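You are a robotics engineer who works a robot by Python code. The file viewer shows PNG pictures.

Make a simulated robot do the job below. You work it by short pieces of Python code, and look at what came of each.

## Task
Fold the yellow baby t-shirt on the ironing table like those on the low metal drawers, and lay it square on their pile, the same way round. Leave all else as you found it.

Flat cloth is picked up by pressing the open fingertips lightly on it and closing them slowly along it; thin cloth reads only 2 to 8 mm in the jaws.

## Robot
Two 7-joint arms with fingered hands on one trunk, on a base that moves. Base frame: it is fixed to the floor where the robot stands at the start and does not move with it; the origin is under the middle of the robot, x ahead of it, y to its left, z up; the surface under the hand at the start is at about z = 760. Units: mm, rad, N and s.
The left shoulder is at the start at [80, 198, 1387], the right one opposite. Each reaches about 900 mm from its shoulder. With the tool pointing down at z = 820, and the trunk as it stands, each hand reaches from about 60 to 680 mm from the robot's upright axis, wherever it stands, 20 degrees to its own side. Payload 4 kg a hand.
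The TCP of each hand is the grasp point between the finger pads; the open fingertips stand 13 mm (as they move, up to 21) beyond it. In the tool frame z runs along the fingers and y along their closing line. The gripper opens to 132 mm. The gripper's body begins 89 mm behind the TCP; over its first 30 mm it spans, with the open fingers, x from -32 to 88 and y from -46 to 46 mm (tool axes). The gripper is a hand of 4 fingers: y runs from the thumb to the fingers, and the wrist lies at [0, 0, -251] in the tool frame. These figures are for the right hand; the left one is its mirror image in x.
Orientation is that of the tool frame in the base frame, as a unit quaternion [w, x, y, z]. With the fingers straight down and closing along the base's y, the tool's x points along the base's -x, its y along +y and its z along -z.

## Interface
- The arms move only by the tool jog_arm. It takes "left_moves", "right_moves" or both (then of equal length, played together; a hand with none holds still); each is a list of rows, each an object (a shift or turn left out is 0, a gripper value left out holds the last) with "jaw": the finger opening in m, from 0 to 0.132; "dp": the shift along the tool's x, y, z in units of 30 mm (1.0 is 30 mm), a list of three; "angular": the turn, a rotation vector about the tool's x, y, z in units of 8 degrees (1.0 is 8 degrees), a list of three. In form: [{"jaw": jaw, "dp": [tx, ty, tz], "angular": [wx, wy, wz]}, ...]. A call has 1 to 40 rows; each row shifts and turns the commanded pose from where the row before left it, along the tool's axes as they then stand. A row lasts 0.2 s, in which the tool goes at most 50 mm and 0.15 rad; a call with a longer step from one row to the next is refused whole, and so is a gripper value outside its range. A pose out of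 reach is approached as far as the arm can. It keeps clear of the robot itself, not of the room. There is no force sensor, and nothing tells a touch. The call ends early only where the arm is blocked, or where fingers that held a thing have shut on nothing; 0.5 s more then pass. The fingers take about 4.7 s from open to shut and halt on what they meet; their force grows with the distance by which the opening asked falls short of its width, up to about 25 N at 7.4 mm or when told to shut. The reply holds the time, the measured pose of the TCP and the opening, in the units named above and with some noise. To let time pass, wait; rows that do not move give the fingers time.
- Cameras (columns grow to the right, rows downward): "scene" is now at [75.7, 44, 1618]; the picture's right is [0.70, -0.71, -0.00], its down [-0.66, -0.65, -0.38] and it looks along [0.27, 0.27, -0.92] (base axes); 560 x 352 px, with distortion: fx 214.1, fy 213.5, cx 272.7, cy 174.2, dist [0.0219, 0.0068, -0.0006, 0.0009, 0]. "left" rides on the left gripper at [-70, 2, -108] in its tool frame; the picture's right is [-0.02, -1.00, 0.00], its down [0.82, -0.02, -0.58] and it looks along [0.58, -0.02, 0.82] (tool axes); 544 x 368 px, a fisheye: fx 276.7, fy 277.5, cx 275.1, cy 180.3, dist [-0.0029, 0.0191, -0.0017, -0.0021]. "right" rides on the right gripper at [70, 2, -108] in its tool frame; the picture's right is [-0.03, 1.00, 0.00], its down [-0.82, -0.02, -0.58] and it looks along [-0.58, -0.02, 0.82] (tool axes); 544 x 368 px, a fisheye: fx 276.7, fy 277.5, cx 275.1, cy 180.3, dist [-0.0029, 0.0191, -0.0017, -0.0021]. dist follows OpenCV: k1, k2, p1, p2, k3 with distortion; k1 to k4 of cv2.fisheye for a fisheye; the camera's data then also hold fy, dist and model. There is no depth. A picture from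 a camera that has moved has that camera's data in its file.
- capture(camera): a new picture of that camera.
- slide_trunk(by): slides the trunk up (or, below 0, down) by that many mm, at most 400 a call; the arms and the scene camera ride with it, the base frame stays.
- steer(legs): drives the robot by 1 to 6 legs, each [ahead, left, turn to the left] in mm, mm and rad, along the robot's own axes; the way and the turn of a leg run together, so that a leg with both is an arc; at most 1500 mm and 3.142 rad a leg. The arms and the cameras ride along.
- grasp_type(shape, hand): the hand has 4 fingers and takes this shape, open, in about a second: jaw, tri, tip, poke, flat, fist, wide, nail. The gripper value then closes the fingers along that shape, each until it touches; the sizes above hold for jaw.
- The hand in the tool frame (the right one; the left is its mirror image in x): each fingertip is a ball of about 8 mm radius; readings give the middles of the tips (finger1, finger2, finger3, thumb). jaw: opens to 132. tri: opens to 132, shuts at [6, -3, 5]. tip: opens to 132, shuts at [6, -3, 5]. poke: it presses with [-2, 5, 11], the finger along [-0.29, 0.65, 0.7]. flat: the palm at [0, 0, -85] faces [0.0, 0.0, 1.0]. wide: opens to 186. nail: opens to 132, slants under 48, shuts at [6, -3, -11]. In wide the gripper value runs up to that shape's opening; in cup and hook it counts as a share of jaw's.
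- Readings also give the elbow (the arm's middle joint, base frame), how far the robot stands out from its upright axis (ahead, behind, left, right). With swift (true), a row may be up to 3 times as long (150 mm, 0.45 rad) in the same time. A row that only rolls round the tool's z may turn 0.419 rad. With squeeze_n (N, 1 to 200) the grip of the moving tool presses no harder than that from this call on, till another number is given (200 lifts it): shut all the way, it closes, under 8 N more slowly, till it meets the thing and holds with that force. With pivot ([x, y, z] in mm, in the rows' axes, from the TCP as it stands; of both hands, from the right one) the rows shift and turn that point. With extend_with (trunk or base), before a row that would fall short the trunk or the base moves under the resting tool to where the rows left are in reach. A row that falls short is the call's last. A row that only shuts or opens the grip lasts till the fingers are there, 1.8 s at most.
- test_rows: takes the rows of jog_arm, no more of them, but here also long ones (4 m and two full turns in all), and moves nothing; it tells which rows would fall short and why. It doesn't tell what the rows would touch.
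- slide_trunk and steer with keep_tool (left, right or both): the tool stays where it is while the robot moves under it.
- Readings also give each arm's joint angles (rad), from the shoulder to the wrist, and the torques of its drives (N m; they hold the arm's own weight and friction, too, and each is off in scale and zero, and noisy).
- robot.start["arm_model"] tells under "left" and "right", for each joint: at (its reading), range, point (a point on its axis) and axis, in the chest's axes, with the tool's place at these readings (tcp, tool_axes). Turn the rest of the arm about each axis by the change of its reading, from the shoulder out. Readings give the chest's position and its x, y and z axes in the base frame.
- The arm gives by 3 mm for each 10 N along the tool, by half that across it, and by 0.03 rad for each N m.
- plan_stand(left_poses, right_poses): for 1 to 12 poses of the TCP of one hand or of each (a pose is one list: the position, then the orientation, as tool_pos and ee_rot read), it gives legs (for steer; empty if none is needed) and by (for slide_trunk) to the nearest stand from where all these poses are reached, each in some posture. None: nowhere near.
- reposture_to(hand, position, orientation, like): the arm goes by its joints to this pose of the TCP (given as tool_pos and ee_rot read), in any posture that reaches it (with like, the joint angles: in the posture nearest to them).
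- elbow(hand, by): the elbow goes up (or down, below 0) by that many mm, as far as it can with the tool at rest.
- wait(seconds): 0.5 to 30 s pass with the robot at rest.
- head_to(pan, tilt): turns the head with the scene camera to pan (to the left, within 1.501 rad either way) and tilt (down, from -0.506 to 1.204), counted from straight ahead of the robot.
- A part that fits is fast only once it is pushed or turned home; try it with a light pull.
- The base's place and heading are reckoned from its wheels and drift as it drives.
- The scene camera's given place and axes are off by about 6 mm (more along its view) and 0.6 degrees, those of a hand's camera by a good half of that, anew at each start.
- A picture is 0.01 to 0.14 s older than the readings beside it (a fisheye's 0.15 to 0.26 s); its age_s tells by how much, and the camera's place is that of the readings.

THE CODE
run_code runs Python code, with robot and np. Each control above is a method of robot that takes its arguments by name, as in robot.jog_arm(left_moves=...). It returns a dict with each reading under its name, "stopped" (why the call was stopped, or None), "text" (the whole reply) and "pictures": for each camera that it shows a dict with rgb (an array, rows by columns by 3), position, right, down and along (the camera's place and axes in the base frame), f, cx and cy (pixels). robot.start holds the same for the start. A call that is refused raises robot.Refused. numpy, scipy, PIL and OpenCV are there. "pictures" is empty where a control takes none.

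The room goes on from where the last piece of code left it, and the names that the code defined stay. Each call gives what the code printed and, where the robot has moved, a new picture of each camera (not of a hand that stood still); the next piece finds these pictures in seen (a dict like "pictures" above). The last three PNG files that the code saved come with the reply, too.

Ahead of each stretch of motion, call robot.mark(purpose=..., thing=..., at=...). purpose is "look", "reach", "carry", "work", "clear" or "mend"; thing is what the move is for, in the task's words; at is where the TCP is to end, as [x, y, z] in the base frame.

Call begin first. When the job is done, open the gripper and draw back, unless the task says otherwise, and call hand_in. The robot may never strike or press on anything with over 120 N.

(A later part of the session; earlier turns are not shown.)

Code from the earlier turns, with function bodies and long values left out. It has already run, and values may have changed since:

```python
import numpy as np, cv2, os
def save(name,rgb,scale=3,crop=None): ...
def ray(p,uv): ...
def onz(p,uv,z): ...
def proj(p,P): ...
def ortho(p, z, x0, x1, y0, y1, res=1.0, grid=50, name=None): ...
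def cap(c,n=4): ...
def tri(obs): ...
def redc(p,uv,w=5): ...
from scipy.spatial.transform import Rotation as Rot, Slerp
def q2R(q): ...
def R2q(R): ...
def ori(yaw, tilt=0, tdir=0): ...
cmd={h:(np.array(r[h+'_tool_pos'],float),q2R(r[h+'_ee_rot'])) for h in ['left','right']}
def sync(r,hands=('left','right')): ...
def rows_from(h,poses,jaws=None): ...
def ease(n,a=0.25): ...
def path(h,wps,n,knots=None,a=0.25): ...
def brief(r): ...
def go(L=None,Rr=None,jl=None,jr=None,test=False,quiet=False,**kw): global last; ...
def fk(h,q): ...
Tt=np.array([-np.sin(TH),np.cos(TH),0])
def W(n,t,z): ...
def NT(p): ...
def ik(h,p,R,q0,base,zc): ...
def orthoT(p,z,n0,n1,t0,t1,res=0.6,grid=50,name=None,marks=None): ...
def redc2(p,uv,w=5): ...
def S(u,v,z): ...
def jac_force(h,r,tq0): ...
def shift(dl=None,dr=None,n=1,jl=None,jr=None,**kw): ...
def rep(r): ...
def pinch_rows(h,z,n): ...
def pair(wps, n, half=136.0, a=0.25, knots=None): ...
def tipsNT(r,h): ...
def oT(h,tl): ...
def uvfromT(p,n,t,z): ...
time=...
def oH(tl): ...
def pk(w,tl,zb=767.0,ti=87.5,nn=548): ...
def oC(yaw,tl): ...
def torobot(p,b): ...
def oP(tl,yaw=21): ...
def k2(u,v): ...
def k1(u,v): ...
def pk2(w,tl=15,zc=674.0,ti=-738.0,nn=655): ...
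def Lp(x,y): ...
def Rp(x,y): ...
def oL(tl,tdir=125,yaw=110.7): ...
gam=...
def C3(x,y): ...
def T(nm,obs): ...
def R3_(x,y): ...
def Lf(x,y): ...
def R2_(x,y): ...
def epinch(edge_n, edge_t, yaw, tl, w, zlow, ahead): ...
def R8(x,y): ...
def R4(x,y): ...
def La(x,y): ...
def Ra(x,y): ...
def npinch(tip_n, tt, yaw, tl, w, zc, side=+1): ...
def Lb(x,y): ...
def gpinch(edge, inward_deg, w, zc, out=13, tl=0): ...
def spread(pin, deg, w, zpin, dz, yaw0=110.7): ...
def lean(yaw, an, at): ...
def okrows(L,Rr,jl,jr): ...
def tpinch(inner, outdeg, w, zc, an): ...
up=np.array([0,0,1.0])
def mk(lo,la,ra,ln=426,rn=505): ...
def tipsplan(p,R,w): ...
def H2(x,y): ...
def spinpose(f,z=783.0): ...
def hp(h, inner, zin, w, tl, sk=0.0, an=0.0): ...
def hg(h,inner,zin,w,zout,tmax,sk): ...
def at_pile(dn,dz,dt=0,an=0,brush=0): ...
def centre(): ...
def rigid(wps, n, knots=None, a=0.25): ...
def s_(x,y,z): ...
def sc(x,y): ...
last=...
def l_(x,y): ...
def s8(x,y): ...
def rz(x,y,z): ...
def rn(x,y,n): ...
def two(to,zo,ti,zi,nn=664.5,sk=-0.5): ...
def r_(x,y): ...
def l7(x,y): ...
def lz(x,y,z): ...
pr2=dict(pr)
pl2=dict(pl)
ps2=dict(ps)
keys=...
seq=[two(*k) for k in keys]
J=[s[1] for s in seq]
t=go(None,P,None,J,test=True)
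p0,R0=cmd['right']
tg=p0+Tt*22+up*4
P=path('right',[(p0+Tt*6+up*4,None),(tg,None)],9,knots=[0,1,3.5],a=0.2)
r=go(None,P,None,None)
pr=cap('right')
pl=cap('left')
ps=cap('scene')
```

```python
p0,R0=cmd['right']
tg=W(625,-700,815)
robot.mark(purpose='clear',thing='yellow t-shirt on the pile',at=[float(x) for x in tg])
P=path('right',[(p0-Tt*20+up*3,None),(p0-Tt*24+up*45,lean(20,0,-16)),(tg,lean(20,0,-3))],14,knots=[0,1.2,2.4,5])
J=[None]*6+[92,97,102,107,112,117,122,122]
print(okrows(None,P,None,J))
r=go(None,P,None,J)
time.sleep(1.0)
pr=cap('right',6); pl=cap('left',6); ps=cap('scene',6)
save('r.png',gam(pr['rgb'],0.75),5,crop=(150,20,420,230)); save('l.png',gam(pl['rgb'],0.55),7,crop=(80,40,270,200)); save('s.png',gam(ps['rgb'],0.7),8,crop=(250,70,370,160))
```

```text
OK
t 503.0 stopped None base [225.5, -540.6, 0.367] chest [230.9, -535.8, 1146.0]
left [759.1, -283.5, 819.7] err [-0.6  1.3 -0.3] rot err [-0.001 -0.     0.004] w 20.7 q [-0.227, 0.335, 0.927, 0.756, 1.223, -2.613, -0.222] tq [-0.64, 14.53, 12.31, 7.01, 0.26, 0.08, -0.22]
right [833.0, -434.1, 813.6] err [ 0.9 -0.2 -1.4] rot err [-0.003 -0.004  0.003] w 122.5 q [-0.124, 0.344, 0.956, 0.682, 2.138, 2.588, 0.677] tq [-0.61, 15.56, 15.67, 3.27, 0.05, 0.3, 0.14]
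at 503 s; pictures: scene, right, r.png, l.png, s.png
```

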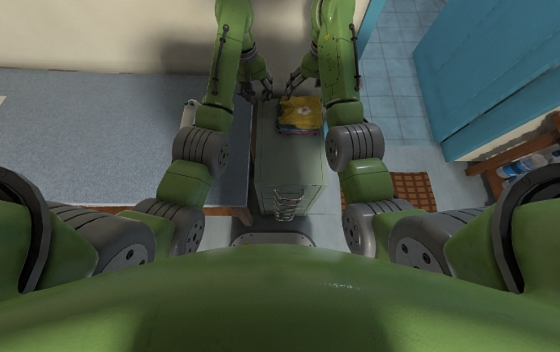

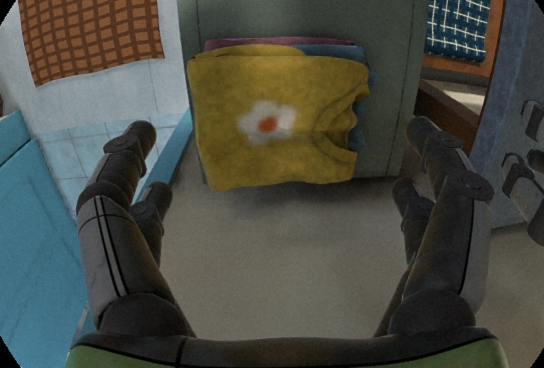

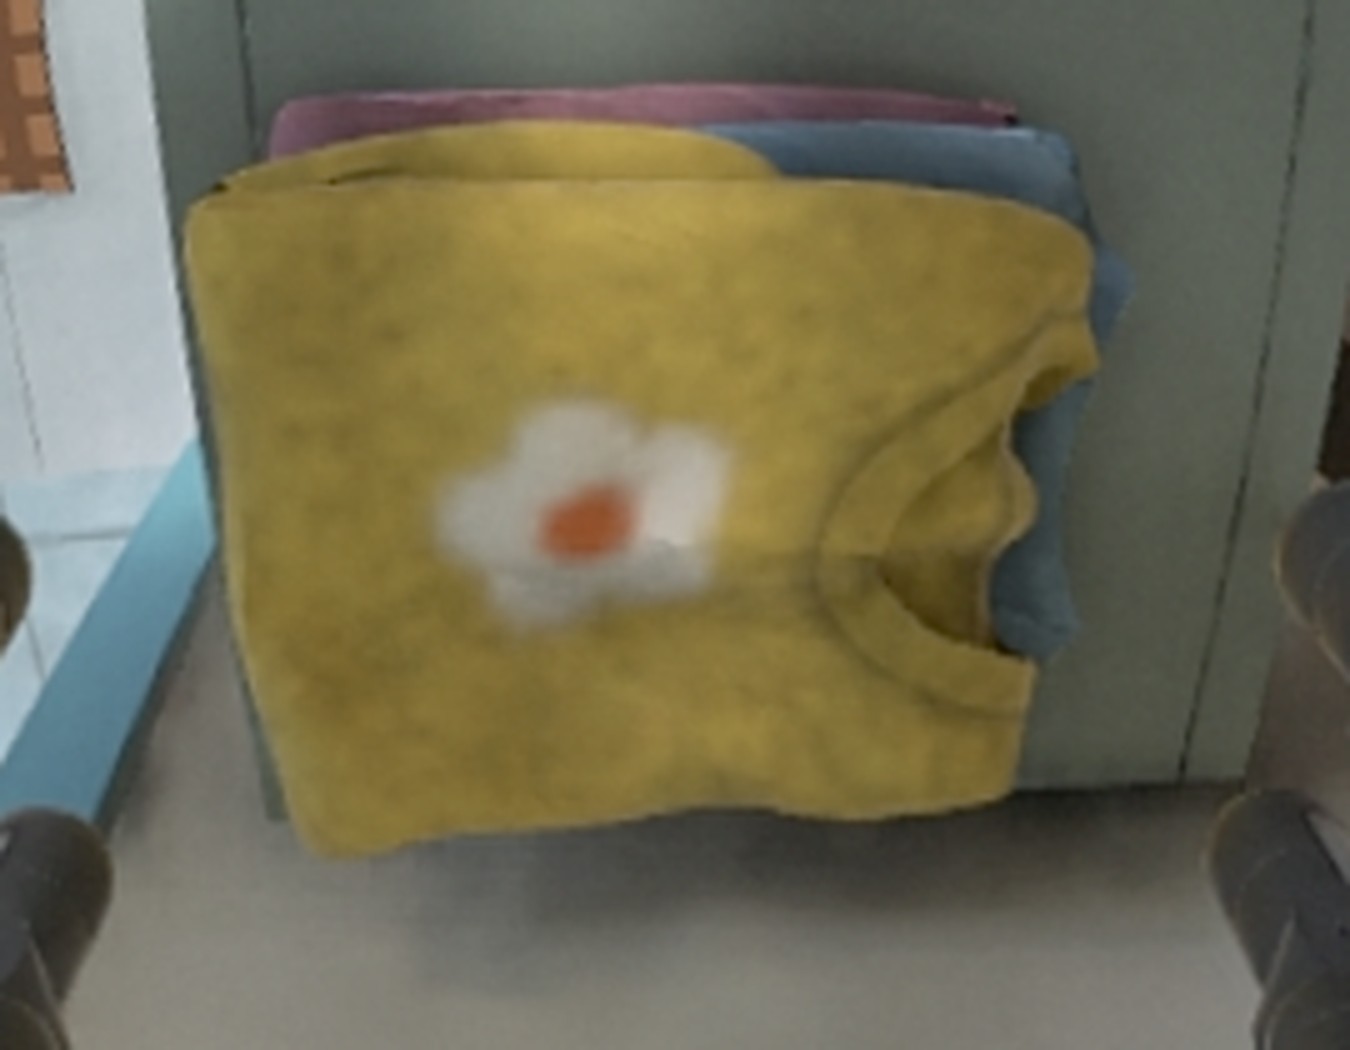

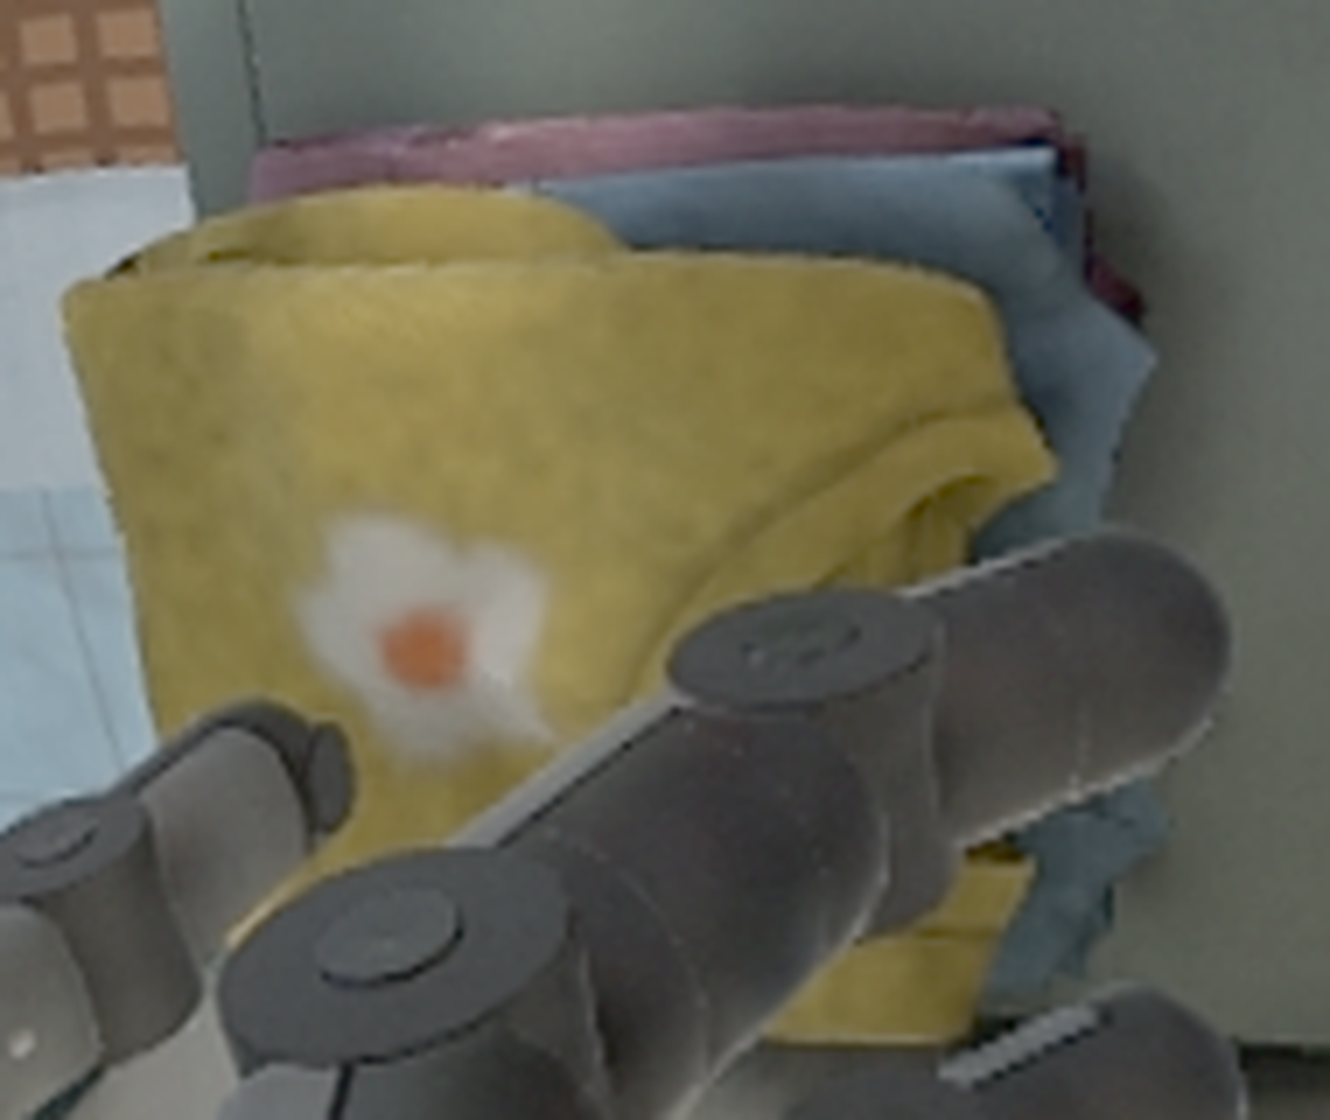

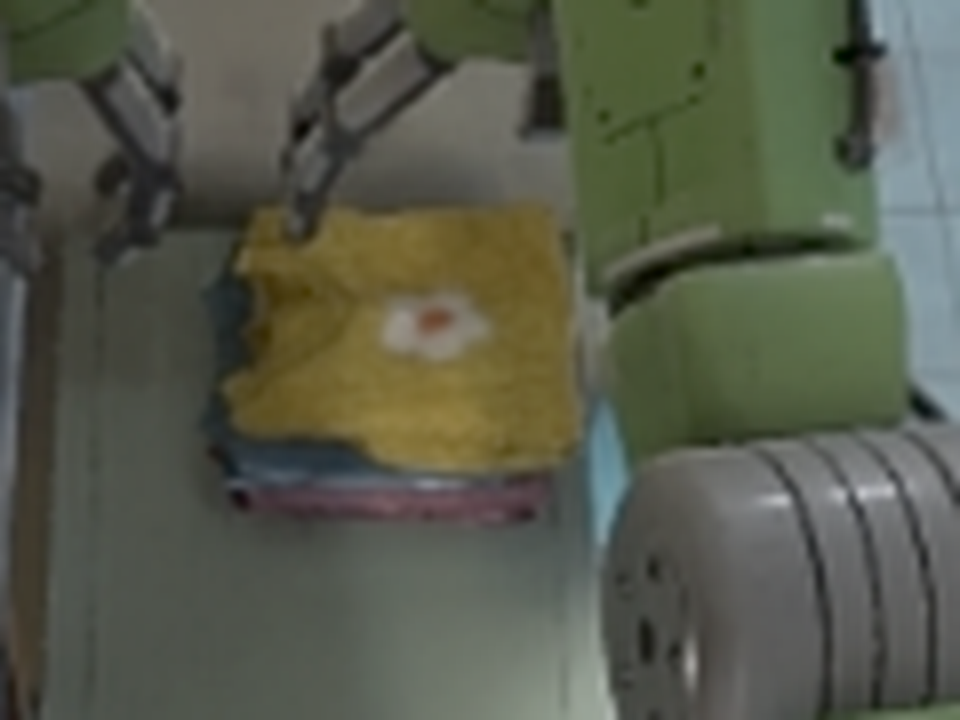

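```python
def r5(x,y): return (pr,(150+x/5-0.4,20+y/5-0.4))
def l7(x,y): return (pl,(80+x/7-0.43,40+y/7-0.43))
T('flower',[r5(590,523),l7(424,650)])
T('near fold corner top',[r5(195,210),l7(68,295)])
T('near shoulder',[r5(1085,240),l7(985,297)])
T('near collar tip',[r5(1098,368),l7(1056,468)])
T('far collar tip',[r5(1033,662),l7(1033,862)])
T('far shoulder',[r5(1010,792),l7(968,1038)])
T('blue near shoulder',[r5(1062,135),l7(1052,152)])
T('blue near collar tip',[r5(1133,278),l7(1157,358)])
T('blue far collar tip',[r5(1078,628),l7(1167,822)])
T('pink near fold corner',[r5(285,104),l7(258,152)])
pr2=dict(pr); pr2['rgb']=gam(pr['rgb'],0.7)
orthoT(pr2,680,560,780,-820,-540,0.35,25,name='o.png')
```

```text
flower [ 660. -704.] 688 [1.2, 1.2]
near fold corner top [ 597. -769.] 684 [1.6, 1.6]
near shoulder [ 610. -609.] 672 [0.1, 0.1]
near collar tip [ 638. -602.] 666 [0.0, 0.0]
far collar tip [ 705. -609.] 668 [0.5, 0.5]
far shoulder [ 727. -617.] 686 [1.3, 1.3]
blue near shoulder [ 594. -606.] 647 [0.1, 0.1]
blue near collar tip [ 623. -590.] 651 [1.1, 1.1]
blue far collar tip [ 707. -592.] 648 [0.3, 0.3]
pink near fold corner [ 585. -760.] 638 [1.7, 1.7]
at 503 s; pictures: o.png
```

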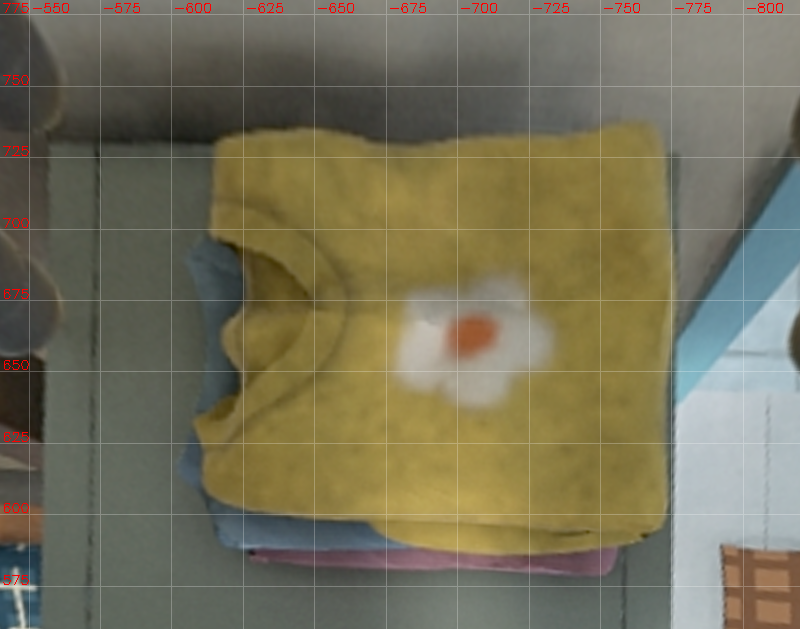

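```python
tl_=W(530,-540,850); tr_=W(530,-760,850)
robot.mark(purpose='clear',thing='yellow t-shirt on the pile',at=[float(x) for x in tr_])
PL=path('left',[(tl_,lean(200,-8,8))],10); PR=path('right',[(tr_,lean(20,-8,-5))],10)
JL=[26,31,36,41,46,51,56,61,66,71]
ok=okrows(PL,PR,JL,None); print(ok)
b=last['robot x, y, heading']; q,e=ik('left',tl_,PL[-1][1],np.array(last['left_joint angles']),b,1146)
pts=fk('left',q)[2]; Pw=Rot.from_euler('z',b[2]).apply(pts+np.array([4,0,0]))+np.array([b[0],b[1],1146]); E=np.c_[NT(Pw),Pw[:,2]].round(0); print(E)
if ok=='OK' and E[3,2]>860 and (E[3,0]<255 or E[3,2]>960):
    r=go(PL,PR,JL,None); print(NT(r['left_elbow']),r['left_elbow'][2])
    time.sleep(1.5)
    ps=cap('scene',4); pr=cap('right',4)
    save('s.png',gam(ps['rgb'],0.8),2.5); save('r.png',gam(pr['rgb'],0.75),2.5)
```

```text
OK
[[ 100. -389. 1247.]
 [ 100. -389. 1146.]
 [  76. -382.  980.]
 [ 238. -429.  947.]
 [ 334. -458.  975.]
 [ 495. -505. 1097.]
 [ 505. -515. 1028.]]
t 505.3 stopped None base [225.5, -540.6, 0.367] chest [229.6, -536.5, 1146.0]
left [685.7, -316.7, 849.7] err [-1.   1.1 -0.3] rot err [ 0.001  0.001 -0.002] w 69.9 q [-0.3, -0.175, 1.346, 1.021, 1.26, -2.709, -0.082] tq [-0.46, 10.21, 11.57, 6.3, 0.32, 0.0, -0.22]
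right [765.2, -523.8, 848.6] err [ 0.8 -0.2 -1.4] rot err [0.    0.001 0.002] w 122.5 q [0.01, -0.307, 1.485, 0.995, 2.046, 2.752, 0.429] tq [-0.84, 9.37, 15.67, 3.33, 0.01, 0.31, -0.02]
[ 235.70515965 -425.80403675] 949.0
at 505 s; pictures: scene, right, left, s.png, r.png
```

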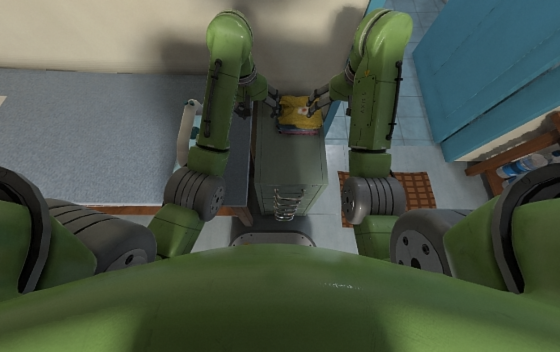

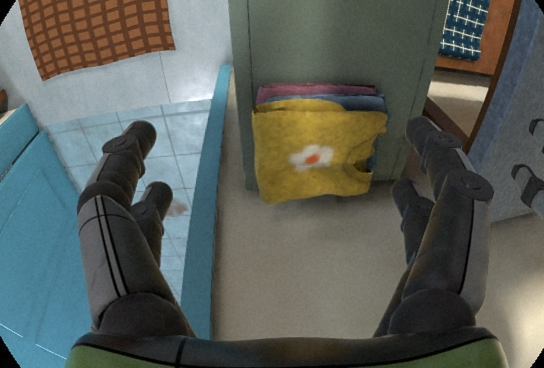

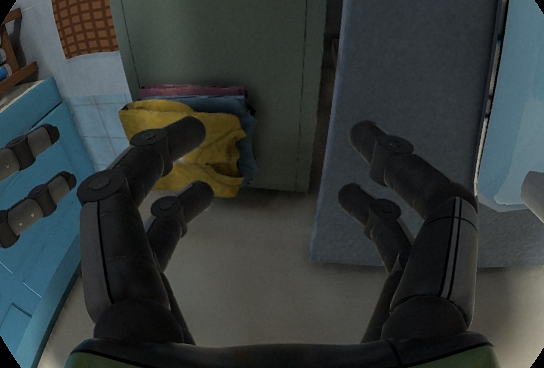

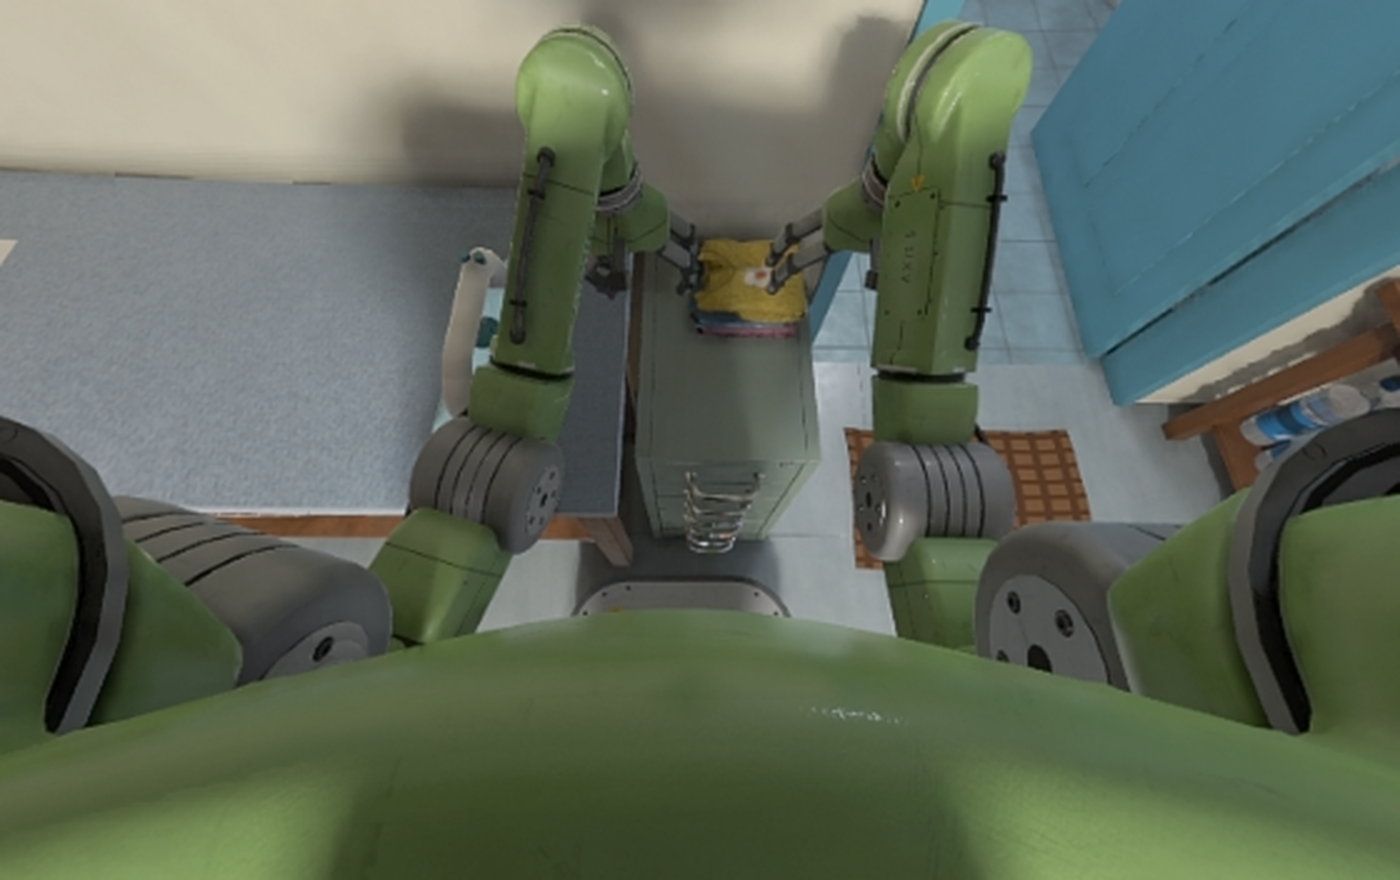

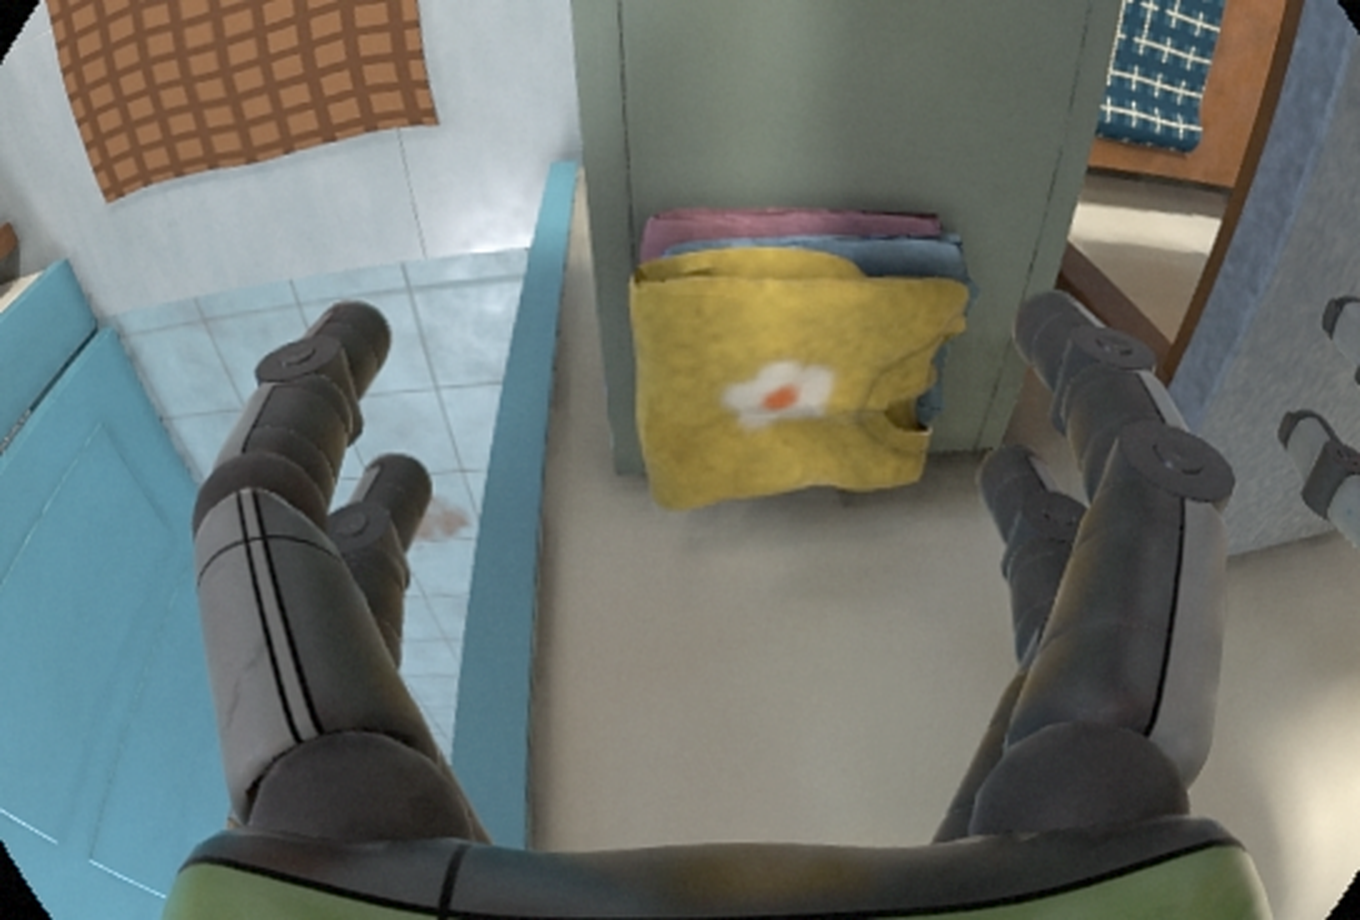

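Request:
hand_in()

```text
Handed in.
```

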